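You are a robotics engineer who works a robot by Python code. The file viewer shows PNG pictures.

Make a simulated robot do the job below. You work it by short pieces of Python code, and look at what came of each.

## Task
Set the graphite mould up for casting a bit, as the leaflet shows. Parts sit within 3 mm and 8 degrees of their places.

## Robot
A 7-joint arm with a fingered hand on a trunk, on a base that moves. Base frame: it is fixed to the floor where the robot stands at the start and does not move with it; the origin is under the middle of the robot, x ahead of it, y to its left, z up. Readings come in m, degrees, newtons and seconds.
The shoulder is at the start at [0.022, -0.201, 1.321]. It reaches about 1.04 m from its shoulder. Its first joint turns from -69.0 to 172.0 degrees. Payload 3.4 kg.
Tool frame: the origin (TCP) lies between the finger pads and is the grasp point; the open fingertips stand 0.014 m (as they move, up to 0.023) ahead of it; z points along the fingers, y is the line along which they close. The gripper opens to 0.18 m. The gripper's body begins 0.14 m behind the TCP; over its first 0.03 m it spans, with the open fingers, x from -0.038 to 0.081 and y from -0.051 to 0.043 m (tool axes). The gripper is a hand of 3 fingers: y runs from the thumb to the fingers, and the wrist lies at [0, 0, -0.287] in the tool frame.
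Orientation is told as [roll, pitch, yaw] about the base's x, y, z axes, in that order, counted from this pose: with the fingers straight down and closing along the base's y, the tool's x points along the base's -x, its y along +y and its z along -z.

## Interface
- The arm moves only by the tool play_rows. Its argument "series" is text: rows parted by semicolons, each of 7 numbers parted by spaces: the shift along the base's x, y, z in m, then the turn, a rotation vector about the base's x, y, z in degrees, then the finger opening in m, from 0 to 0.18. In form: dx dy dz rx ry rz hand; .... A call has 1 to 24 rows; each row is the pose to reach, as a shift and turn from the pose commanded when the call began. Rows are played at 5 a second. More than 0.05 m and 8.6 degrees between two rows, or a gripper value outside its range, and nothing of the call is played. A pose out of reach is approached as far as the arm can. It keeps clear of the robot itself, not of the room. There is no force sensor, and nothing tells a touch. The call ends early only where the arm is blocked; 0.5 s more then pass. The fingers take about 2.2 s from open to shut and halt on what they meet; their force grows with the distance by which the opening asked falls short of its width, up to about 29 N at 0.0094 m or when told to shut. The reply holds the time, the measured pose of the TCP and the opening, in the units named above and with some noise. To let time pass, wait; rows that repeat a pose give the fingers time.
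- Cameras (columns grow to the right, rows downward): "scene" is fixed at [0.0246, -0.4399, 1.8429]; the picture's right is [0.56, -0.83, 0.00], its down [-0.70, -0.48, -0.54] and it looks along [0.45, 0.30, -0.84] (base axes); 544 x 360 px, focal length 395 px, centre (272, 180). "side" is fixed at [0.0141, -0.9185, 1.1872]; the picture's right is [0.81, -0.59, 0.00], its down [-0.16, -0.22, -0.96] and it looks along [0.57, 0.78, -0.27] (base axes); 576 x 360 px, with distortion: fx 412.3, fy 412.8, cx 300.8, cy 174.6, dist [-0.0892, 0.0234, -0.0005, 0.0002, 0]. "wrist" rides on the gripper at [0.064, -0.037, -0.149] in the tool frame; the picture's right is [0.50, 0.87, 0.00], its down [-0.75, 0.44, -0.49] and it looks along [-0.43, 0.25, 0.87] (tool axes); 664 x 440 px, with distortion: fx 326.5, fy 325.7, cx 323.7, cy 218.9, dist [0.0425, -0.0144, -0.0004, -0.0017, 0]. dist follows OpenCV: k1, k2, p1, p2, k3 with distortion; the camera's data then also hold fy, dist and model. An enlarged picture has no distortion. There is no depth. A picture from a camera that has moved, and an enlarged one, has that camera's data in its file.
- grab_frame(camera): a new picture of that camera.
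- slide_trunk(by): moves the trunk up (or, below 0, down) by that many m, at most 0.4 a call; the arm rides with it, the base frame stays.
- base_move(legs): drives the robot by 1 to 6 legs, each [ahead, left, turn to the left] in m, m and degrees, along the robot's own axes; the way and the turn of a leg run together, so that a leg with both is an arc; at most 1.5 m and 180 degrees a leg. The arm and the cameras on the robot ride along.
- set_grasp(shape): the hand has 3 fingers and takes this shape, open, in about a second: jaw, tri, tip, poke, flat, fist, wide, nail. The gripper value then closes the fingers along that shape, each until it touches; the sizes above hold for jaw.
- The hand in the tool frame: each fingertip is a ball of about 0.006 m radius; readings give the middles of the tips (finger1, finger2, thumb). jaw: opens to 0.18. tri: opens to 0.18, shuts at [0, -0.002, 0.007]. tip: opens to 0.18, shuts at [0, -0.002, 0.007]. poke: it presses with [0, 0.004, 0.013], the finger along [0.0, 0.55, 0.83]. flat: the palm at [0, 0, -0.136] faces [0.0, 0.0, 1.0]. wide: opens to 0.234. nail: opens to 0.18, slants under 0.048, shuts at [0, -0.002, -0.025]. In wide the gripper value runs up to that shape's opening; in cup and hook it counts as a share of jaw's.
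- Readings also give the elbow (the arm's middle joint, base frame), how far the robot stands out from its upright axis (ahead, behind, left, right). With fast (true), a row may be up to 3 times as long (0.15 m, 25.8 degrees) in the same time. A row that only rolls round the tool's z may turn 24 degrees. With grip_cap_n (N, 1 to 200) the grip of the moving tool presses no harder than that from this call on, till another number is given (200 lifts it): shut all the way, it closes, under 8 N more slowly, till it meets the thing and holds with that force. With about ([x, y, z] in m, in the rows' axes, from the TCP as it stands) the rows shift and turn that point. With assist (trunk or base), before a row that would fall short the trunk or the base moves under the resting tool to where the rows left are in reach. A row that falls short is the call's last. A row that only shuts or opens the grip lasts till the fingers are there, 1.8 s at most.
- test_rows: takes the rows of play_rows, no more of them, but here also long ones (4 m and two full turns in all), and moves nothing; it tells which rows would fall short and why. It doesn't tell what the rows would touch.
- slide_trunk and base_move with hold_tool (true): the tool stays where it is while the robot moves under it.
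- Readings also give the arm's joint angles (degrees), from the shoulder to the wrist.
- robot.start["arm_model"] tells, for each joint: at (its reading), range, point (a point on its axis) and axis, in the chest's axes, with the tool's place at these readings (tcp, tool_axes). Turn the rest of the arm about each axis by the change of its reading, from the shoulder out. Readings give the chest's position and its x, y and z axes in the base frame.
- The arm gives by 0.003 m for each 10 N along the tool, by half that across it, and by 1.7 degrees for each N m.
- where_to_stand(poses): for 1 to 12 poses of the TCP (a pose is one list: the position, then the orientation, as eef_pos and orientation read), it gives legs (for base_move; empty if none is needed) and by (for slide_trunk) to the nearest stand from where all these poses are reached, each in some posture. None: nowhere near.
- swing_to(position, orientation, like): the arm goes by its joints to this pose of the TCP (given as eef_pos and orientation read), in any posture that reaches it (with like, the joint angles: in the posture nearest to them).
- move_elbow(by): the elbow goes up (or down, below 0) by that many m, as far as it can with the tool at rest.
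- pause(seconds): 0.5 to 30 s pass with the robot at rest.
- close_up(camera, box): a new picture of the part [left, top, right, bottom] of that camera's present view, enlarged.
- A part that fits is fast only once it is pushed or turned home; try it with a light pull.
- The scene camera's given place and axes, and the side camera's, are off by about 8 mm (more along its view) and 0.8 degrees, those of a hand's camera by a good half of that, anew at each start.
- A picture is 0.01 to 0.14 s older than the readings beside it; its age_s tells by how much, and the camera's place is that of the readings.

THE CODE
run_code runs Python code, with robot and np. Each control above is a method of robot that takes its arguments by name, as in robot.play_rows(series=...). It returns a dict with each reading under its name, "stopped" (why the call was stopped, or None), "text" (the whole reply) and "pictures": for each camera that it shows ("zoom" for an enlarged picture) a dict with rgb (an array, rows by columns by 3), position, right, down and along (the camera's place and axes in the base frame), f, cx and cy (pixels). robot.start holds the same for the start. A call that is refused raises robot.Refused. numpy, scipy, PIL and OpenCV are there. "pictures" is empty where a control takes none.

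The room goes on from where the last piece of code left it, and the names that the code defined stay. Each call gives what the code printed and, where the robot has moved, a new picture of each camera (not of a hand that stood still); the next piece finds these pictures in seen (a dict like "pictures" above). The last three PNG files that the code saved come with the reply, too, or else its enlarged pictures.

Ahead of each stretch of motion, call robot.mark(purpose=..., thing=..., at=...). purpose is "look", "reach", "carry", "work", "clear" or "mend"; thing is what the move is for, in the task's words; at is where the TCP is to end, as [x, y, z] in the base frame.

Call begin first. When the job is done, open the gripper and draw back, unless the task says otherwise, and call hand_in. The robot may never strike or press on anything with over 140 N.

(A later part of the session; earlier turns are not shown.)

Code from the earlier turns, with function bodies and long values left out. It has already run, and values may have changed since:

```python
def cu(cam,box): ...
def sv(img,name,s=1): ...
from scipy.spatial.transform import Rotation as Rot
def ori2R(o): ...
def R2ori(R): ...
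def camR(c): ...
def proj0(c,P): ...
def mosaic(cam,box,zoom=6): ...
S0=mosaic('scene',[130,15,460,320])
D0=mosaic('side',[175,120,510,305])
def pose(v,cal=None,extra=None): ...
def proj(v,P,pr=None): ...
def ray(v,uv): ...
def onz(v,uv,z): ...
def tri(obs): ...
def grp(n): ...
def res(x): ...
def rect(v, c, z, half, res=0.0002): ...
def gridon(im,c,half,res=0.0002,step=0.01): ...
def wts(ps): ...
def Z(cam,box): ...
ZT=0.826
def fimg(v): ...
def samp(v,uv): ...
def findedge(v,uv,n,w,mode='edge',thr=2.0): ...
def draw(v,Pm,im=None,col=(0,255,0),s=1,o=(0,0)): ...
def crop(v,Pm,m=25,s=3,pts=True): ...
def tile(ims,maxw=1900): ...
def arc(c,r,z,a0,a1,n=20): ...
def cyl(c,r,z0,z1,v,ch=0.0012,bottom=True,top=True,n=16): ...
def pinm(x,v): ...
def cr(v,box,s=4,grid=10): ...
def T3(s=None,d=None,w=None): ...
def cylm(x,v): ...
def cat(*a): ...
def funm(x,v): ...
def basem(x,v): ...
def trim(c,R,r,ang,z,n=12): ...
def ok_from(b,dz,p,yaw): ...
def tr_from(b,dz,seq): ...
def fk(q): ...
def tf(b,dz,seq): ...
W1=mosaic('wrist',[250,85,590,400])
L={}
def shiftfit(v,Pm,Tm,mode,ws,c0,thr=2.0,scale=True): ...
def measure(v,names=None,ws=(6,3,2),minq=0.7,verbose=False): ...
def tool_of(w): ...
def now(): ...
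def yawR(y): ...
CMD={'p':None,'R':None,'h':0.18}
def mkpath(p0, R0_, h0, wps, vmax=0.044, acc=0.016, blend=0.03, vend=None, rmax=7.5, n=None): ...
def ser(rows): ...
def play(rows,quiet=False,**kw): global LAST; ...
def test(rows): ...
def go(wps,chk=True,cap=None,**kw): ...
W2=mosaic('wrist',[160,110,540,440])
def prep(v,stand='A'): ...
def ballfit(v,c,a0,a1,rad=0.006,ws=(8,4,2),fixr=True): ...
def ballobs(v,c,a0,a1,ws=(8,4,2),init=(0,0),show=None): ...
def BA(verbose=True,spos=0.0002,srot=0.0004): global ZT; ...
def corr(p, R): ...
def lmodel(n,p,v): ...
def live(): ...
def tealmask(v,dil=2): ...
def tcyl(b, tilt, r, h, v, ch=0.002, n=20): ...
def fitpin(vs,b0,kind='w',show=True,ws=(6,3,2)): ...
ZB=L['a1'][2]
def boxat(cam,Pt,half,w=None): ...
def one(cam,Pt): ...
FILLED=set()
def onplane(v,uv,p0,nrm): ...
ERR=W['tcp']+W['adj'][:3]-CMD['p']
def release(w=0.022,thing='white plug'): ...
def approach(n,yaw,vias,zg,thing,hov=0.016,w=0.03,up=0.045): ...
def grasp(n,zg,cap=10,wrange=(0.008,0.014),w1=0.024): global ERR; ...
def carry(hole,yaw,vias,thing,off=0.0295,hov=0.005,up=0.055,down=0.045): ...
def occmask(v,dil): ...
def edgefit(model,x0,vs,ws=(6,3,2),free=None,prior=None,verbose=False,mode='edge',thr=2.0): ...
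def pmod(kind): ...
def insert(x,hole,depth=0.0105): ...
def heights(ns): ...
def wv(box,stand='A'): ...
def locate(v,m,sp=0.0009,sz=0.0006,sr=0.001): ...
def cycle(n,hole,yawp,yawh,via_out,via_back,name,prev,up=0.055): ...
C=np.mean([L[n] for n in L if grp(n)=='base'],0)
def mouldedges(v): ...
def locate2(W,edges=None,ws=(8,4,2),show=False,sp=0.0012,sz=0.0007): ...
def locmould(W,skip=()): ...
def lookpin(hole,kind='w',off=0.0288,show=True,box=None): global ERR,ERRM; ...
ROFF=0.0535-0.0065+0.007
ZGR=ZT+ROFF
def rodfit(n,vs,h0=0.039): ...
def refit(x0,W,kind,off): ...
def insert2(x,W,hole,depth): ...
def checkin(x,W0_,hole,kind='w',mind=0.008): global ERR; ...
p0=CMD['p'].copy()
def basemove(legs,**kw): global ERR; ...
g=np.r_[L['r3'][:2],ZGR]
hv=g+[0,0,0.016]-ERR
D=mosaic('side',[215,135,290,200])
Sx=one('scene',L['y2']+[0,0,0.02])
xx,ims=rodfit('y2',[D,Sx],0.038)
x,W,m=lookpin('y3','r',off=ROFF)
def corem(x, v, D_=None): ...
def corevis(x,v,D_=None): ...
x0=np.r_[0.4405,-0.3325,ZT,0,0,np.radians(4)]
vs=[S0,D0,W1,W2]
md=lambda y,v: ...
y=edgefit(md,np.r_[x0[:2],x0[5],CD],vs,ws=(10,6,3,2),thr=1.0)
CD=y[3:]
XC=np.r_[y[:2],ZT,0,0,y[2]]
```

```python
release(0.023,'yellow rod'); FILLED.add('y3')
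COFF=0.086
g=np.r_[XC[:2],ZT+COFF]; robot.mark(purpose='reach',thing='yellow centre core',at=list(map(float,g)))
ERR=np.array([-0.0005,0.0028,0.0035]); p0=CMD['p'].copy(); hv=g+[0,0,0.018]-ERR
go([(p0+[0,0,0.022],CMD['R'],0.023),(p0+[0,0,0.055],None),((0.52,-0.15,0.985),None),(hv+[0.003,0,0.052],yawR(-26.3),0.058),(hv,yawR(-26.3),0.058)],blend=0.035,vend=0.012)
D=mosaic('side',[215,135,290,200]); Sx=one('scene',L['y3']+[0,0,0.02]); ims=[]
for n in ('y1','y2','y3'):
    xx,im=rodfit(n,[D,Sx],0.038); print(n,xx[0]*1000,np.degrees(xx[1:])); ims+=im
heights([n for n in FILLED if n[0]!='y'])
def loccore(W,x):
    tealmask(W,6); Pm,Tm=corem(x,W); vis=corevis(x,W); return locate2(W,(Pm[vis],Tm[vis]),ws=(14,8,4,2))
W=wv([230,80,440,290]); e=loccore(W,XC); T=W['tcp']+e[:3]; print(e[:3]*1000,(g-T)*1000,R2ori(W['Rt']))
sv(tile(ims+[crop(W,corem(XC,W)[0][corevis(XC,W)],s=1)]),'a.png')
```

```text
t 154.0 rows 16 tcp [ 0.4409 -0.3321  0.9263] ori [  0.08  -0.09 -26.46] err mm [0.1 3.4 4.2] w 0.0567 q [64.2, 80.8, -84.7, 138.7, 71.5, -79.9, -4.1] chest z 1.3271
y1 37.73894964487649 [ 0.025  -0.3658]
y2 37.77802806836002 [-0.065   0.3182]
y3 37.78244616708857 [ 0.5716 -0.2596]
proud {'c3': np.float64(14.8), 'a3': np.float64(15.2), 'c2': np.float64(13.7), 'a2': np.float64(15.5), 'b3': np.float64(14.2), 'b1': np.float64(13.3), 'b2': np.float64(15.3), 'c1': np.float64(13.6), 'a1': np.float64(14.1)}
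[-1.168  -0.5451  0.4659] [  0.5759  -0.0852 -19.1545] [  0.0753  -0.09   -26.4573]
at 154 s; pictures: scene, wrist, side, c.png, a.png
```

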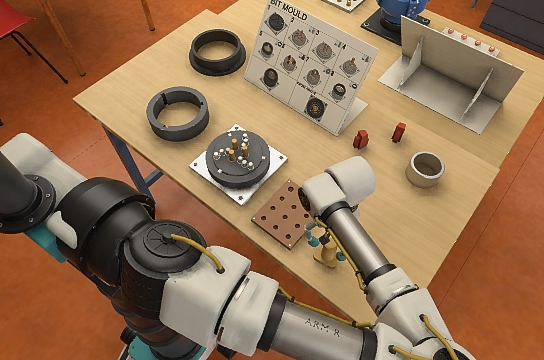

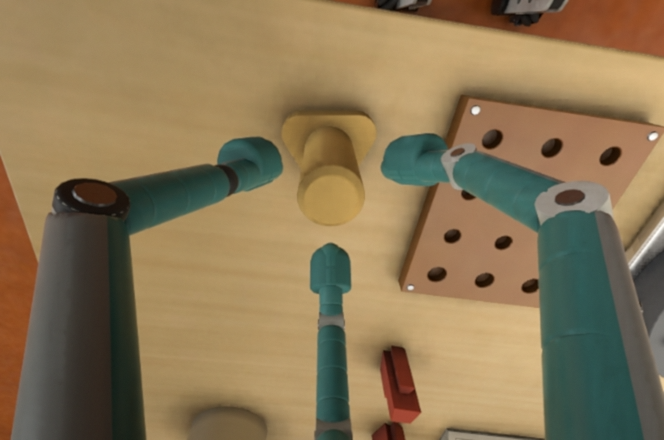

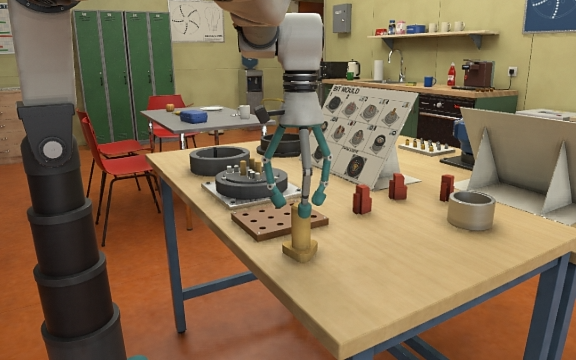

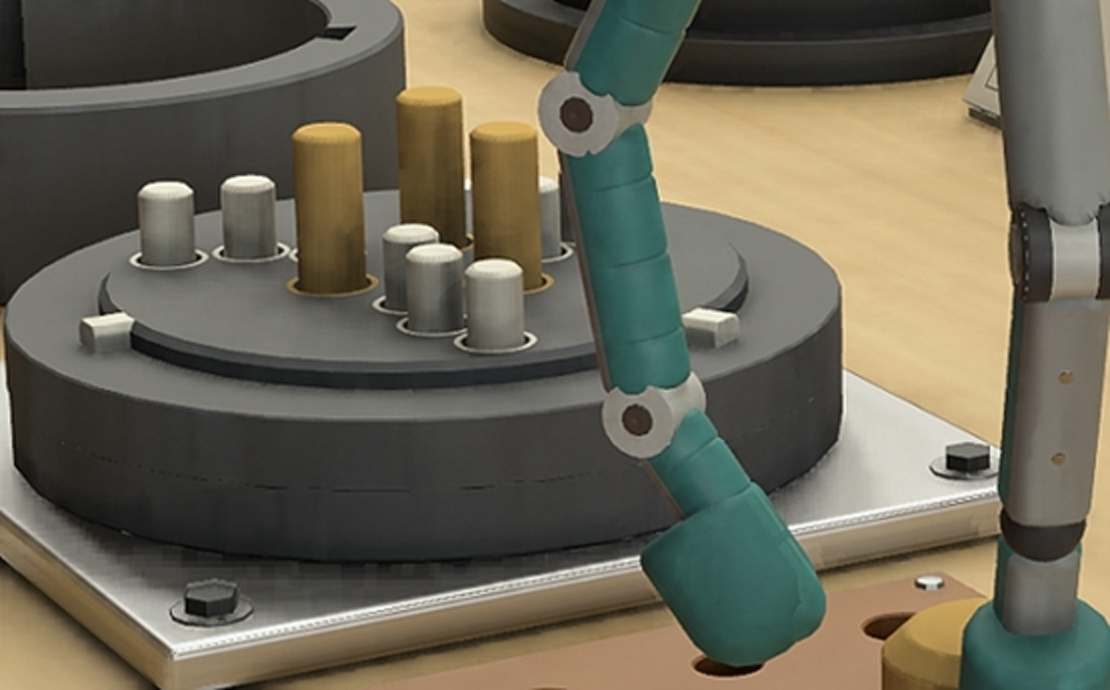

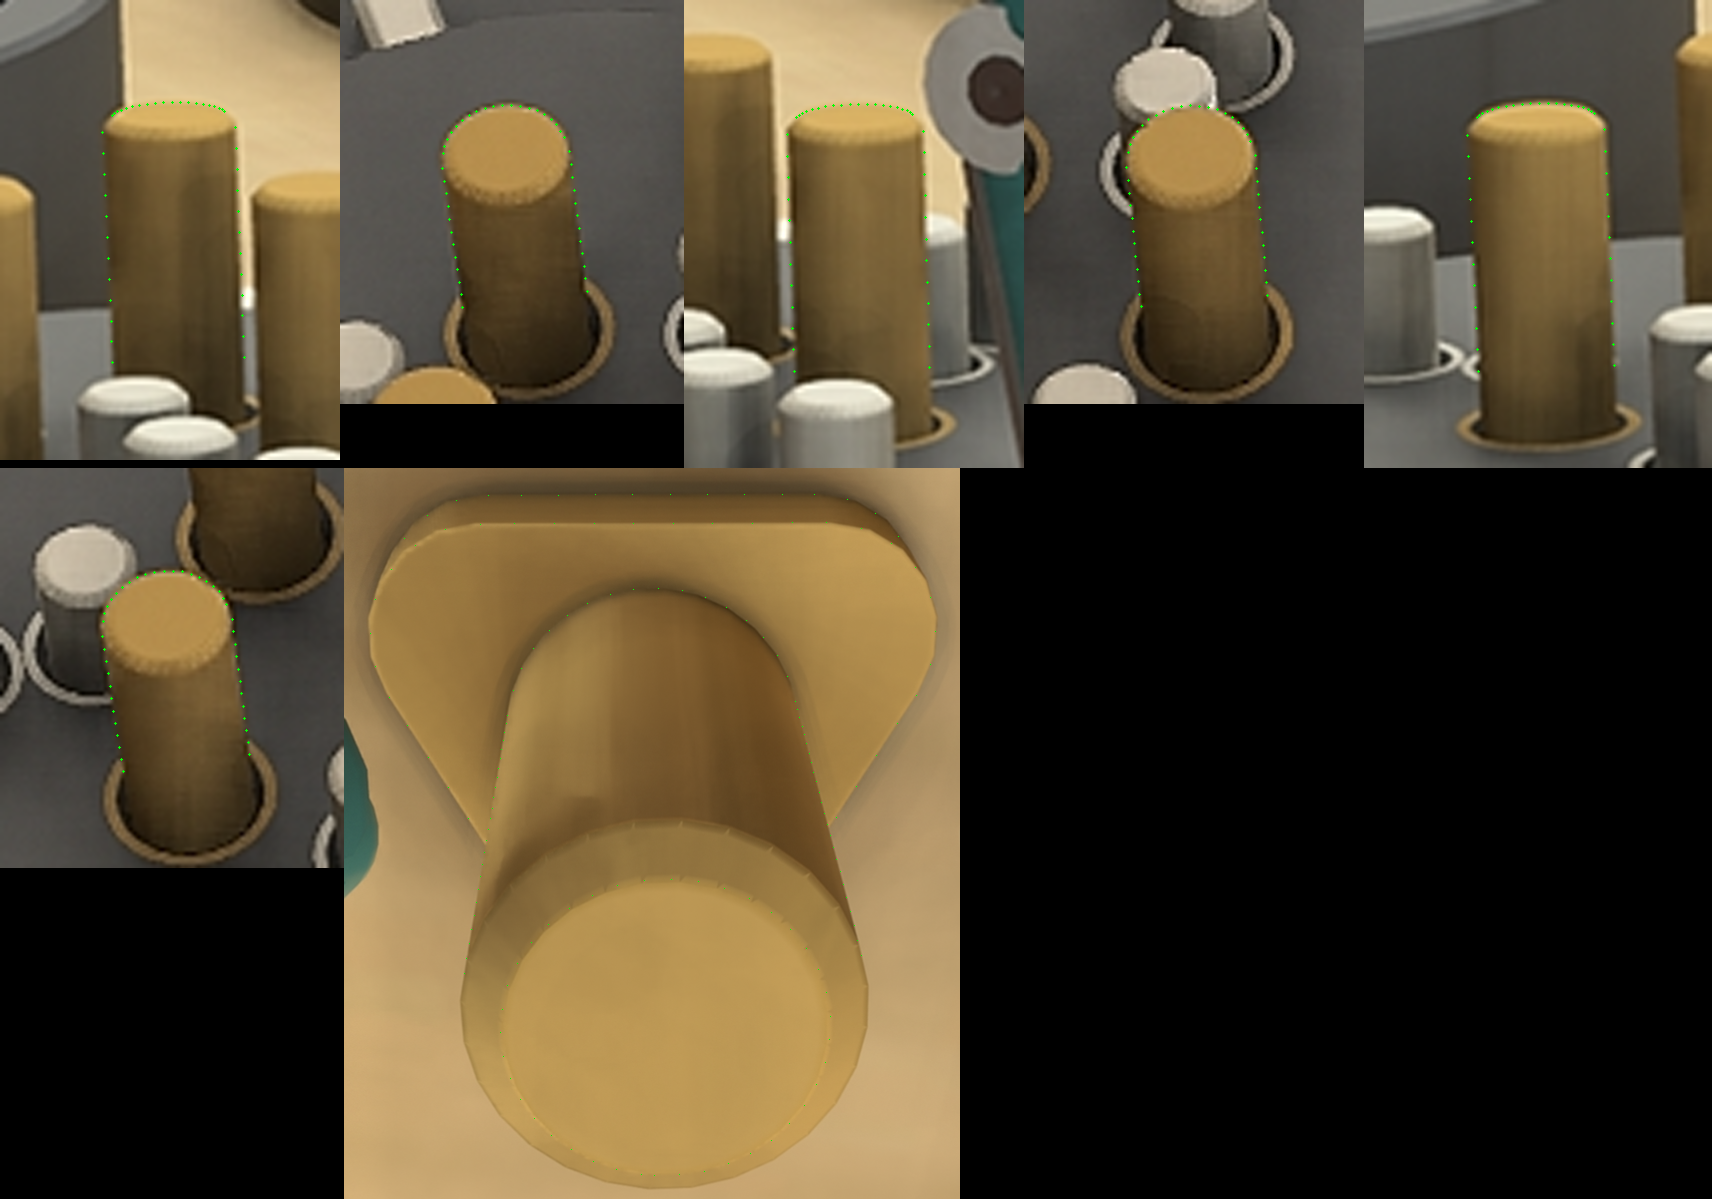

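```python
def descend_grip(g,T,w1,cap,R=None,vmax=0.012):
    global ERR
    ERR=T-CMD['p']; p=CMD['p']+(g-T); R=CMD['R'] if R is None else R
    rows=mkpath(CMD['p'],CMD['R'],CMD['h'],[(p+[0,0,0.6*(T[2]-g[2])],R,None),(p,R,w1)],vmax=vmax,acc=0.007,blend=0.003)
    return play(rows+[(p,R,0.0)],grip_cap_n=cap)
r=descend_grip(g,T,0.048,18); print(r['fingertips']); assert 0.03<r['width']<0.038
ZR=ZB+0.0378
robot.mark(purpose='carry',thing='centre core onto the three rods',at=[float(C[0]),float(C[1]),float(ZR+COFF-0.008)])
ERRM=np.array([-0.0012,0.003,0.003]); hv=np.r_[C[:2],ZR+COFF+0.006]-ERRM; p0=CMD['p'].copy()
go([(p0+[0,0,0.025],CMD['R'],0),(p0+[0.01,0,0.05],None),((0.53,-0.16,1.03),None),(hv+[0,0,0.035],yawR(25.2)),(hv,yawR(25.2),0)],blend=0.035,vend=0.012)
ERR=ERRM
W=wv([170,20,500,320]); D=mosaic('side',[215,110,290,195]); Sx=mosaic('scene',[195,110,285,180])
sv(W,'a.png',0.6); sv(tile([cr(D,[120,60,440,520],2,0),cr(Sx,[100,0,420,400],2,0)]),'b.png')
```

```text
t 156.6 rows 5 tcp [ 0.4408 -0.332   0.9058] ori [  0.15  -0.08 -26.3 ] err mm [-0.5  3.6  2.8] w 0.0336 q [62.1, 80.0, -85.9, 137.3, 68.7, -77.8, -4.1] chest z 1.3271
[[0.0185, 0.0122, 0.0065], [-0.0173, 0.0101, 0.0069], [-0.0001, -0.0213, 0.0059]]
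t 160.4 rows 16 tcp [0.5517 0.0559 1.0048] ori [ 0.05 -0.28 25.04] err mm [-1.3  3.9  4.8] w 0.0341 q [80.9, 19.6, -84.8, 112.5, 81.9, -95.2, -22.8] chest z 1.3247
at 160 s; pictures: scene, wrist, side, a.png, b.png
```

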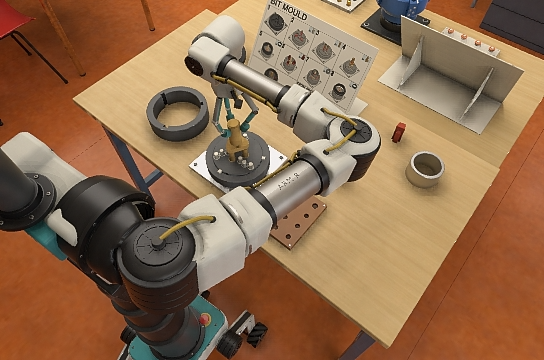

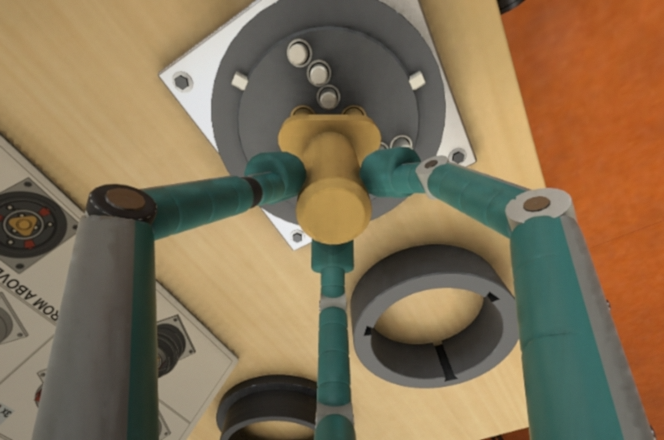

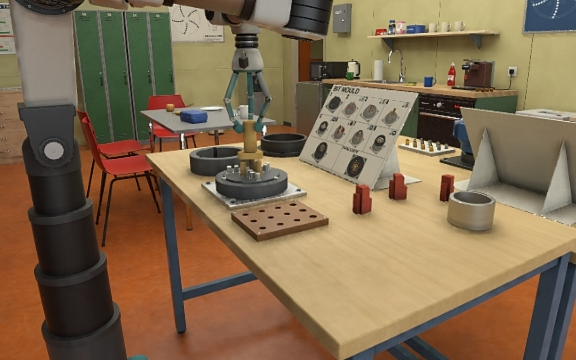

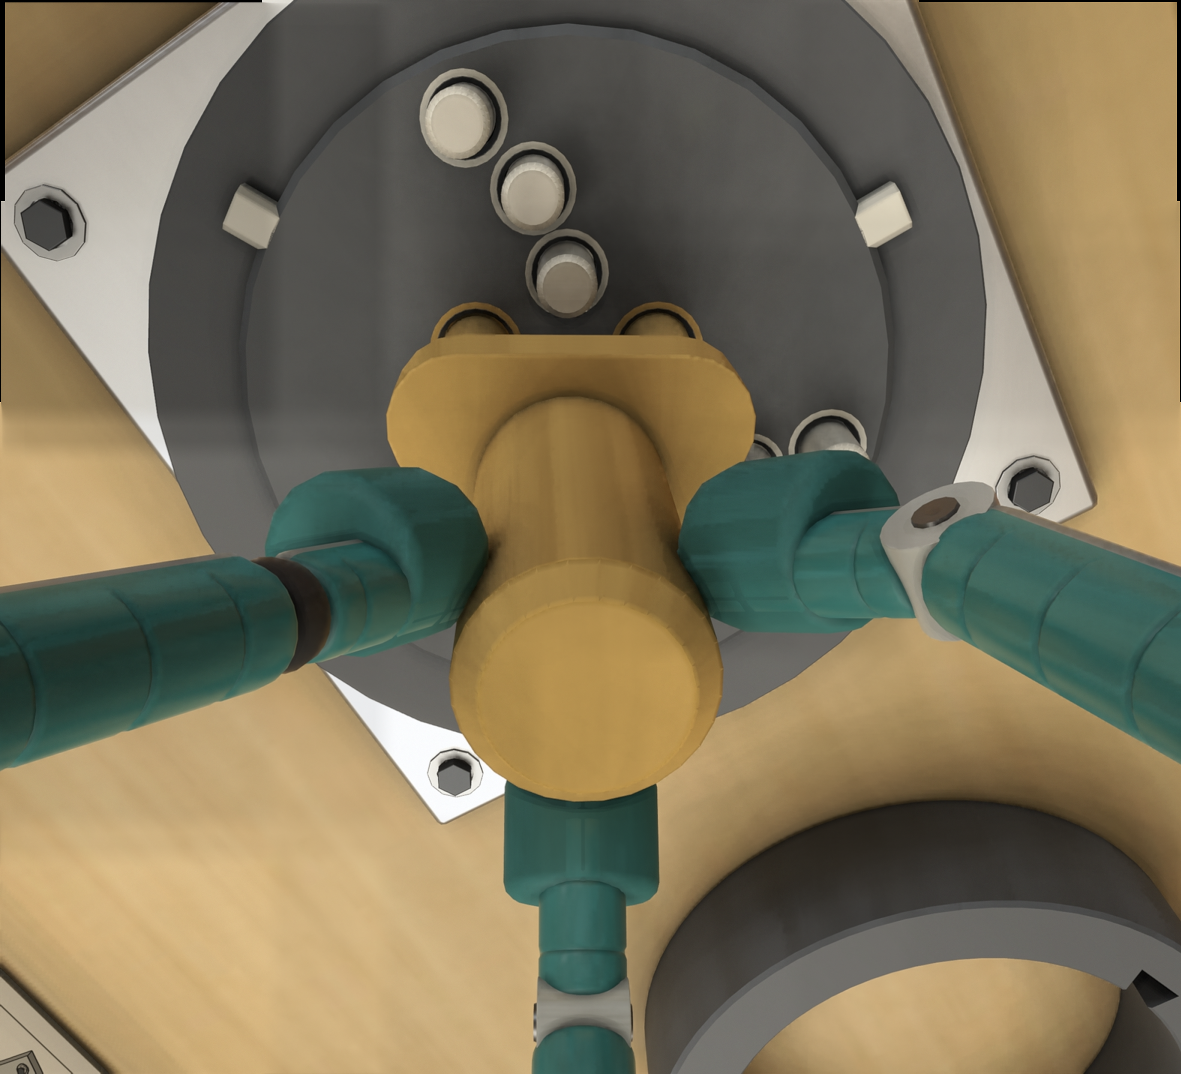

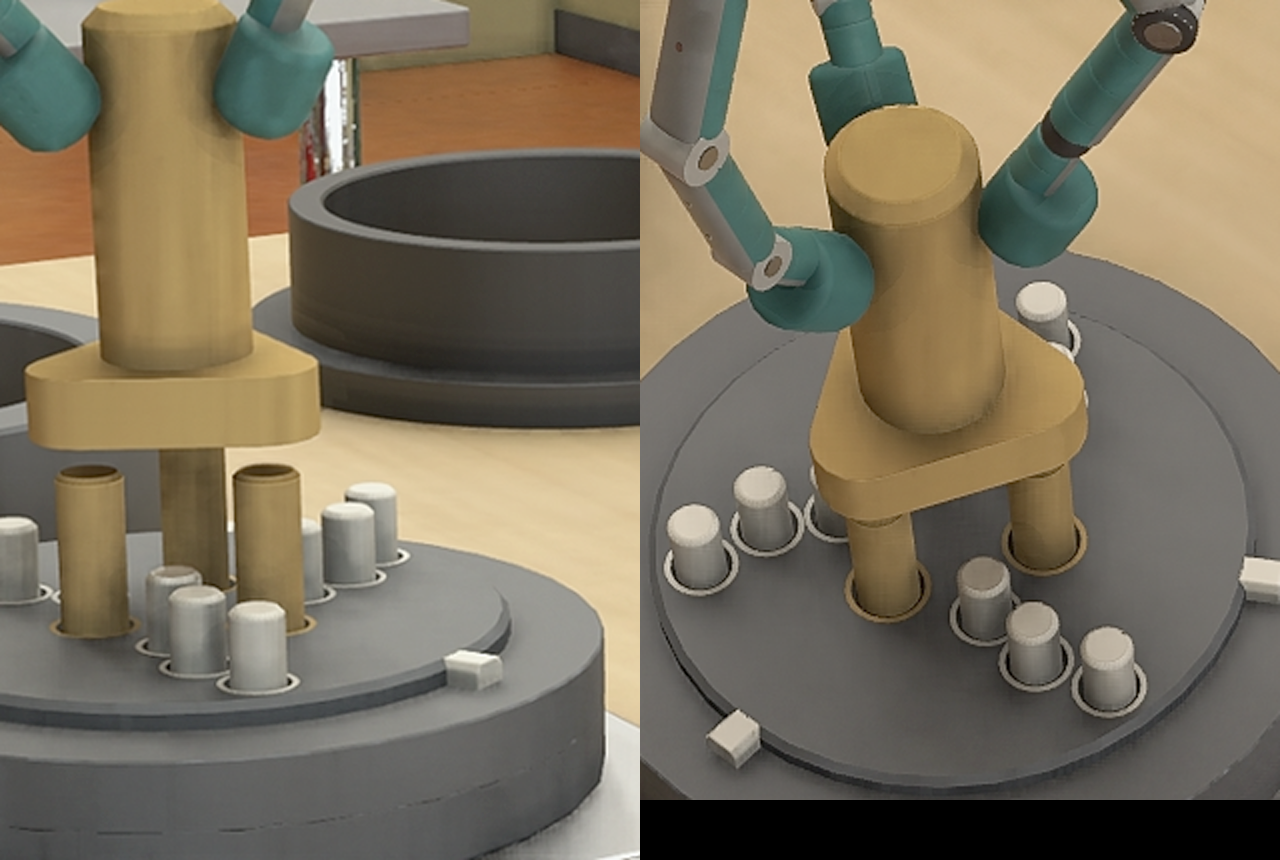

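```python
m=measure(W,['c1','c2','c3'],ws=(14,6,3,2),minq=0.55); print(m.keys()); locate(W,m); e=locate2(W,ws=(3,2)); T=W['tcp']+e[:3]; print(e[:3]*1000)
def fitcore(vs,x0,ws=(8,5,3,2)):
    for v in vs:
        tealmask(v,4); v['mask']=(lambda tm,vis:(lambda Pm,uv: tm(Pm,uv)&vis))(v['mask'],corevis(x0,v))
    x=edgefit(lambda x,v: corem(x,v),x0,vs,ws=ws,thr=1.0)
    ims=[crop(v,corem(x,v)[0][corevis(x,v)],s=1 if v['cam']=='wrist' else 2) for v in vs]
    for v in vs: v.pop('mask')
    return x,ims
x,ims=fitcore([W,D,Sx],np.r_[T-[0,0,COFF-0.0005],0,0,np.radians(55)])
print((x[:3]-[C[0],C[1],ZR])*1000,np.degrees(x[3:]),(x[:3]-T)*1000); sv(tile(ims),'a.png')
```

```text
dict_keys(['c1', 'c2', 'c3'])
[-0.0005 -0.377   0.0163]
[-0.0381 -0.1317  9.1934] [-0.1539 -0.7838 54.5777] [  0.0256  -0.6918 -84.5846]
at 160 s; pictures: a.png
```

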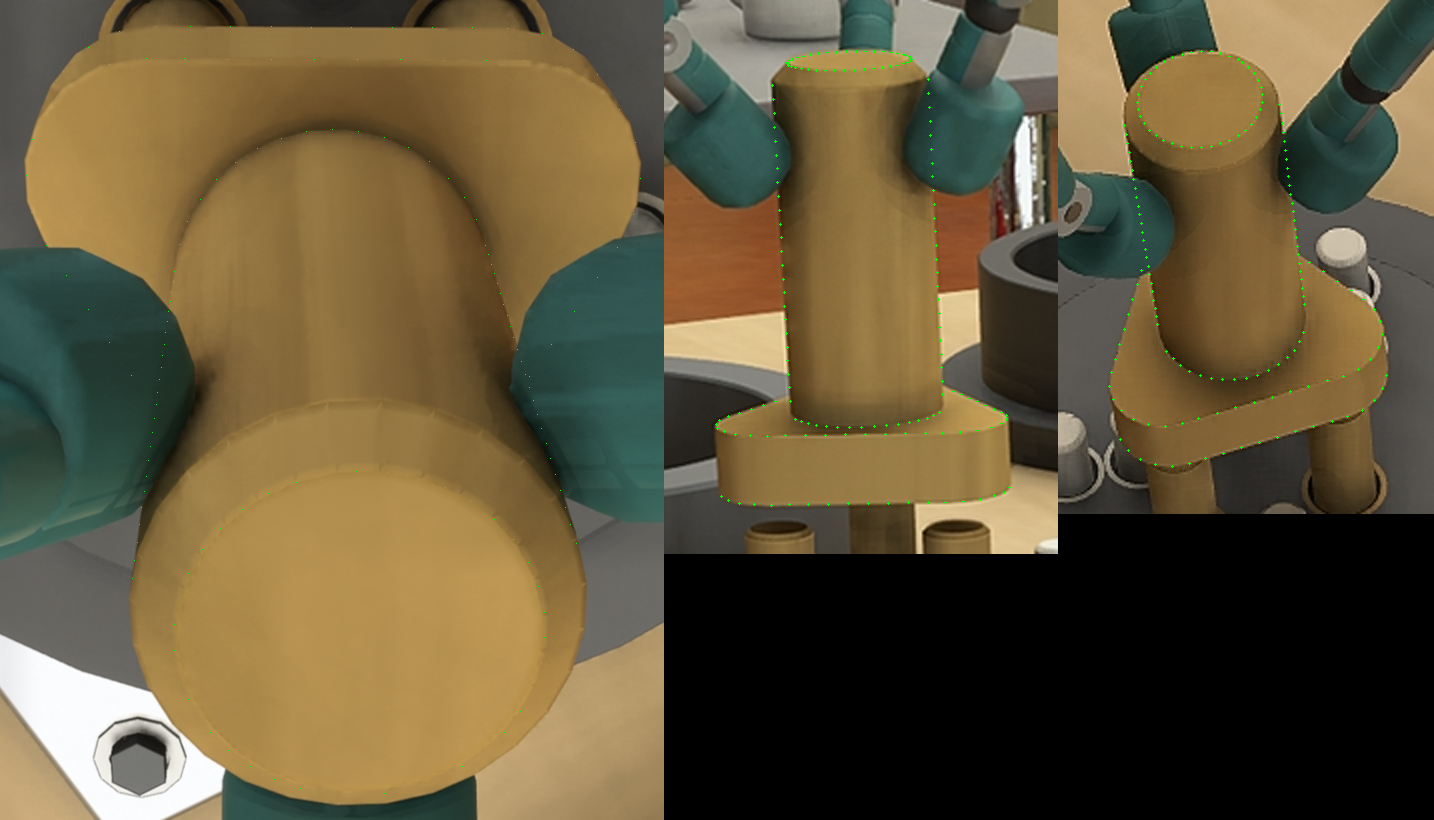

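```python
def place_pose(xp,rot_fix,target,W):
    T=W['tcp']+W['adj'][:3]; Tn=np.array(target)+rot_fix@(T-xp); return CMD['p']+(Tn-T),rot_fix@CMD['R']
Q=Rot.from_euler('z',np.radians(55.1)-x[5]).as_matrix()@Rot.from_rotvec([-x[3],-x[4],0]).as_matrix()
pc,Rn=place_pose(x[:3],Q,[C[0],C[1]-0.0002,ZR],W)
go([(pc+[0,0,0.003],Rn,0),(pc-[0,0,0.006],Rn,0)],vmax=0.004,acc=0.003,blend=0.001,chk=False,rmax=1.0)
W=wv([230,20,440,290]); D=mosaic('side',[215,110,290,195]); Sx=mosaic('scene',[195,110,285,180])
m=measure(W,['c1','c2','c3'],ws=(14,6,3,2),minq=0.55); locate(W,m); e=locate2(W,ws=(3,2)); T=W['tcp']+e[:3]
x,ims=fitcore([W,D,Sx],np.r_[T-[0,0,0.0846],0,0,np.radians(55)])
print((x[:3]-[C[0],C[1],ZR])*1000,np.degrees(x[3:]),(x[:3]-T)*1000,(T-CMD['p'])*1000); sv(tile(ims),'a.png')
```

```text
t 161.8 rows 5 tcp [0.5535 0.0558 0.989 ] ori [ 0.66  0.42 25.62] err mm [-0.7  4.1  4.1] w 0.0341 q [79.6, 19.7, -85.6, 111.3, 81.2, -94.2, -24.7] chest z 1.3247
[ 0.5874 -1.5958 -6.4581] [ 0.2691  0.0758 55.1426] [ -1.3042  -0.1453 -84.3414] [-0.4994  1.8348  4.0827]
at 162 s; pictures: scene, wrist, side, a.png
```

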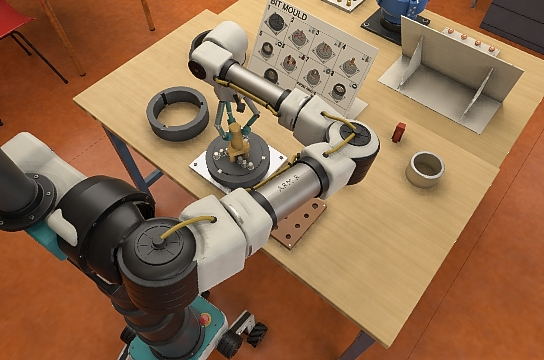

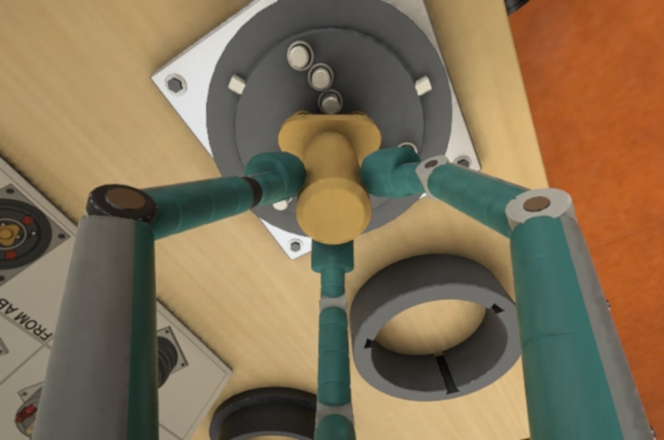

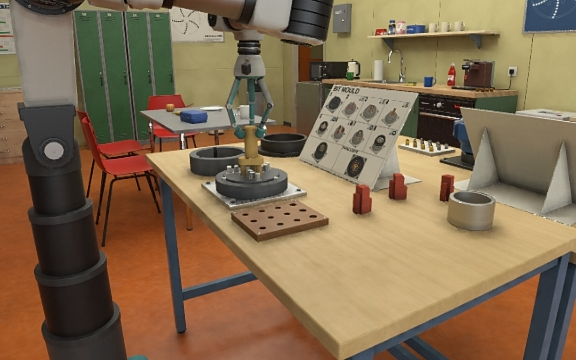

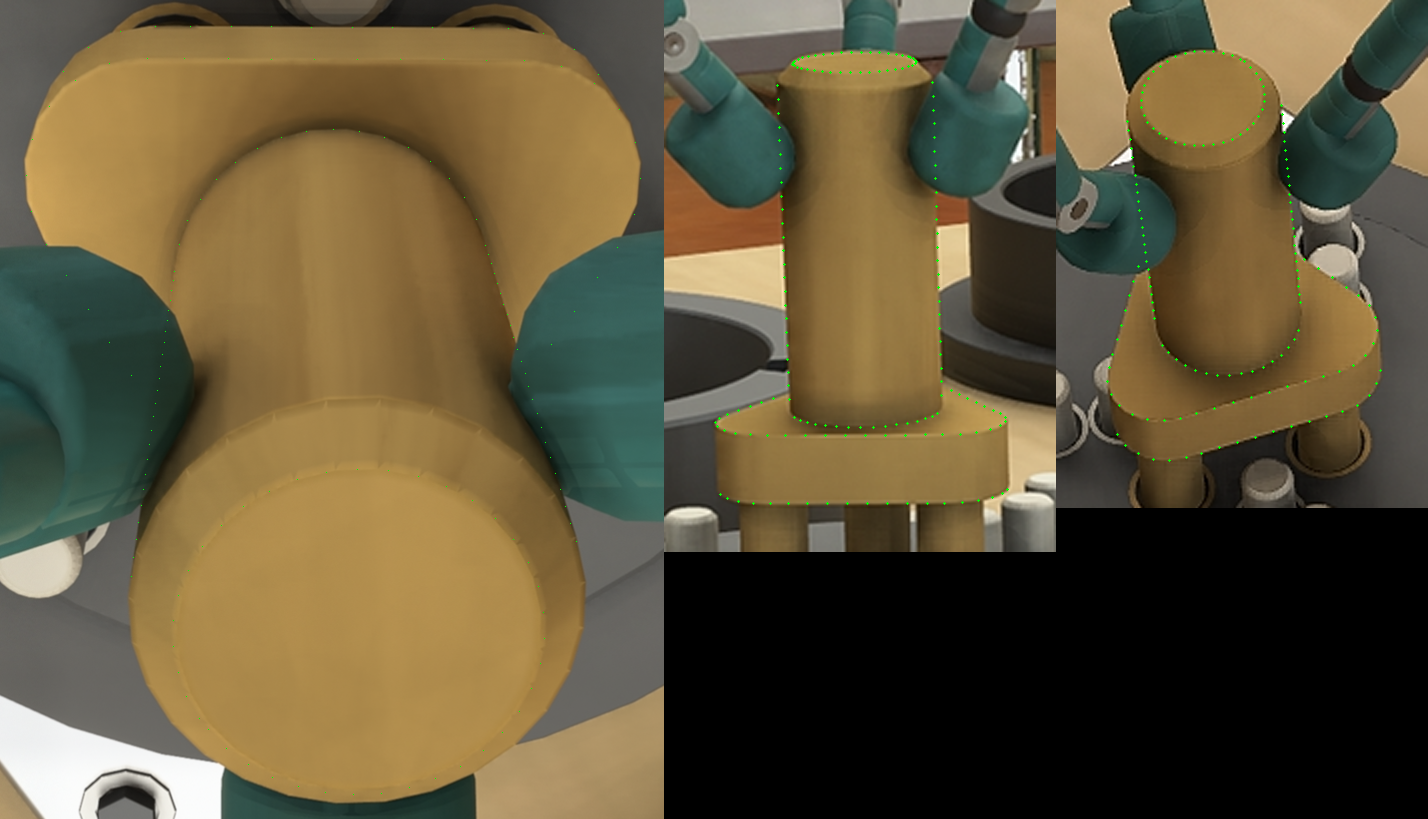

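```python
p=CMD['p']+[-0.0005,0.0013,-0.0025]
play([((CMD['p']+p)/2,CMD['R'],0),(p,CMD['R'],0)])
ERR=T-p+[-0.0005,0.0013,-0.0025]
def lookcore(held=True,x0=None):
    D=mosaic('side',[215,110,290,195]); Sx=mosaic('scene',[195,110,285,180]); vs=[D,Sx]; T=None
    if held:
        W=wv([230,20,440,290]); m=measure(W,['c1','c2','c3'],ws=(14,6,3,2),minq=0.55); locate(W,m); e=locate2(W,ws=(3,2)); T=W['tcp']+e[:3]; vs=[W]+vs
        x0=np.r_[T-[0.0013,0,0.0844],0,0,np.radians(55)]
    x,ims=fitcore(vs,x0); print((x[:3]-[C[0],C[1],ZR])*1000,np.degrees(x[3:]))
    if held: print((x[:3]-T)*1000,(T-CMD['p'])*1000)
    sv(tile(ims),'a.png'); return x,T
x,T=lookcore()
```

```text
t 162.5 rows 2 tcp [0.5543 0.0571 0.987 ] ori [ 0.52  0.34 25.58] err mm [0.6 4.1 4.6] w 0.0341 q [79.4, 19.5, -85.7, 111.1, 80.9, -94.1, -24.6] chest z 1.3247
[-0.1316  0.2856 -8.3348] [ 0.3036 -0.2901 55.2647]
[ -0.9906  -0.5234 -84.2128] [-1.032   2.7943  4.5774]
at 163 s; pictures: scene, wrist, side, a.png
```

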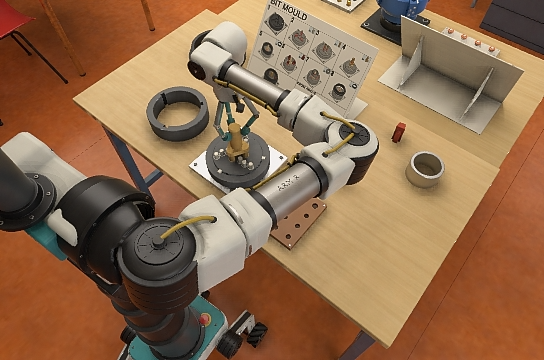

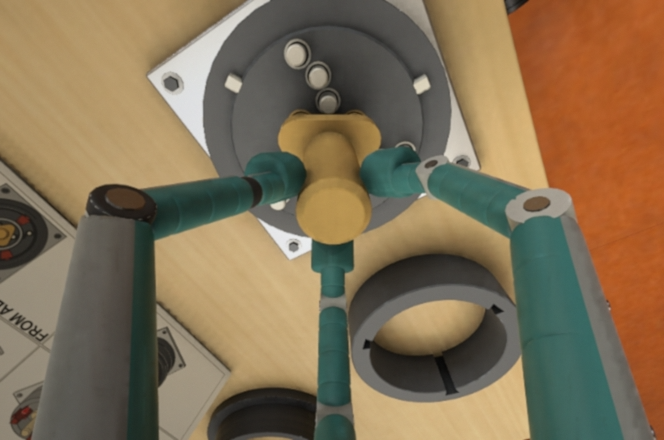

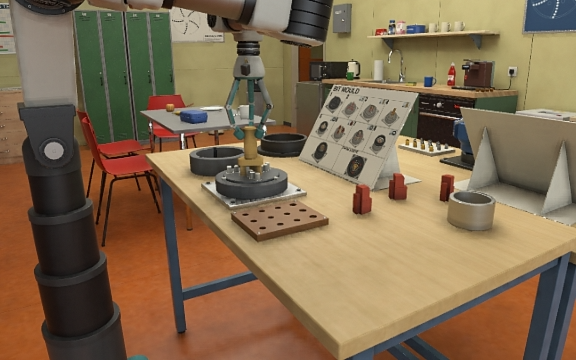

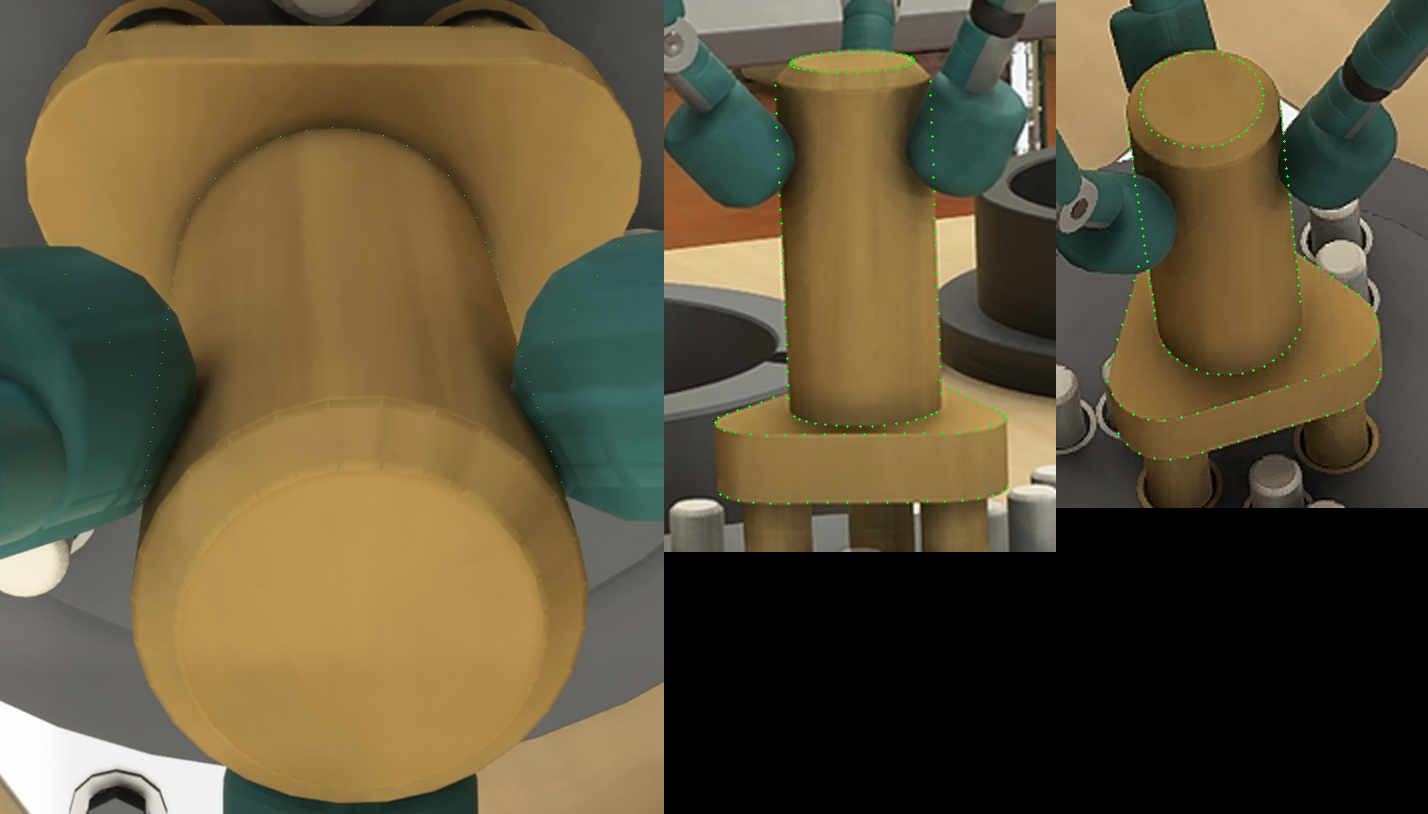

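```python
ERR=T-CMD['p']
release(0.052,'centre core')
XCf,_=lookcore(False,x)
WR=wv([170,20,560,420]); m=measure(WR,['c1','c2','c3'],ws=(14,6,3,2),minq=0.55); locate(WR,m); e=locate2(WR,ws=(3,2))
RD=np.array([0.0995,0.0555,0.0790,0.0877,0.0087,0.0053,0.0982]) # outer r, height, inner top r, slot back r, back half width, neck half width, outer top r
def line(a,b,n=6):
    a=np.array(a,float);b=np.array(b,float); t=np.linspace(0.18,0.82,n)[:,None]; return a+t*(b-a),np.tile((b-a)/np.linalg.norm(b-a),(n,1))
def ringm(x,v,D_=None,lower=True):
    ro,h,ri,rb,wb,wn,rot=RD if D_ is None else D_
    Q=Rot.from_rotvec([x[3],x[4],0]).as_matrix(); cp=Q.T@(pose(v)[0]-x[:3]); a=np.arctan2(cp[1],cp[0]); out=[]; dist=np.linalg.norm(cp[:2])
    for k in range(3):
        b=x[5]+k*2*np.pi/3; u=np.array([np.cos(b),np.sin(b),0]); e=np.array([-u[1],u[0],0]); z=np.array([0,0,h])
        out+= [line(rb*u-wb*e+z,rb*u+wb*e+z,10),line(rb*u+wb*e+z,0.0772*u+wn*e+z,8),line(rb*u-wb*e+z,0.0772*u-wn*e+z,8),arc([0,0],ri,h,b+0.12,b+2*np.pi/3-0.12,24)]
    out.append(arc([0,0],rot,h,0,6.25,72))
    if dist>0.2:
        hh=np.arccos(ro/dist)
        for sg in(1,-1): out.append(line([ro*np.cos(a+sg*hh),ro*np.sin(a+sg*hh),-0.008],[ro*np.cos(a+sg*hh),ro*np.sin(a+sg*hh),h+0.008],14))
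        if lower: out.append(arc([0,0],ro-0.0005,0.0005,a-1.1,a+1.1,30))
    Pm,Tm=cat(*out); return Pm@Q.T+x[:3],Tm@Q.T
vs=[S0,D0,tealmask(WR,5)]
md=lambda y,v: ringm(np.r_[y[:2],ZT,0,0,y[2]],v,y[3:])
y=edgefit(md,np.r_[0.5862,0.3322,np.radians(77.6),RD],vs,ws=(10,6,3,2),thr=1.5); print(y[:2],np.degrees(y[2]),y[3:]*1000)
RD=y[3:]; XR=np.r_[y[:2],ZT,0,0,y[2]]
sv(tile([crop(v,md(y,v)[0],s=2) for v in vs[:2]]),'b.png'); sv(crop(WR,md(y,WR)[0],s=2)[::1],'c.png',0.7)
```

```text
[-0.1961  0.0371 -9.5774] [ 0.0453  0.1036 54.7434]
[0.5861 0.3329] 77.44421300196552 [99.9101 55.5095 78.8337 86.9015  8.9073  5.7454 98.5017]
at 164 s; pictures: scene, wrist, side, a.png, b.png, c.png
```

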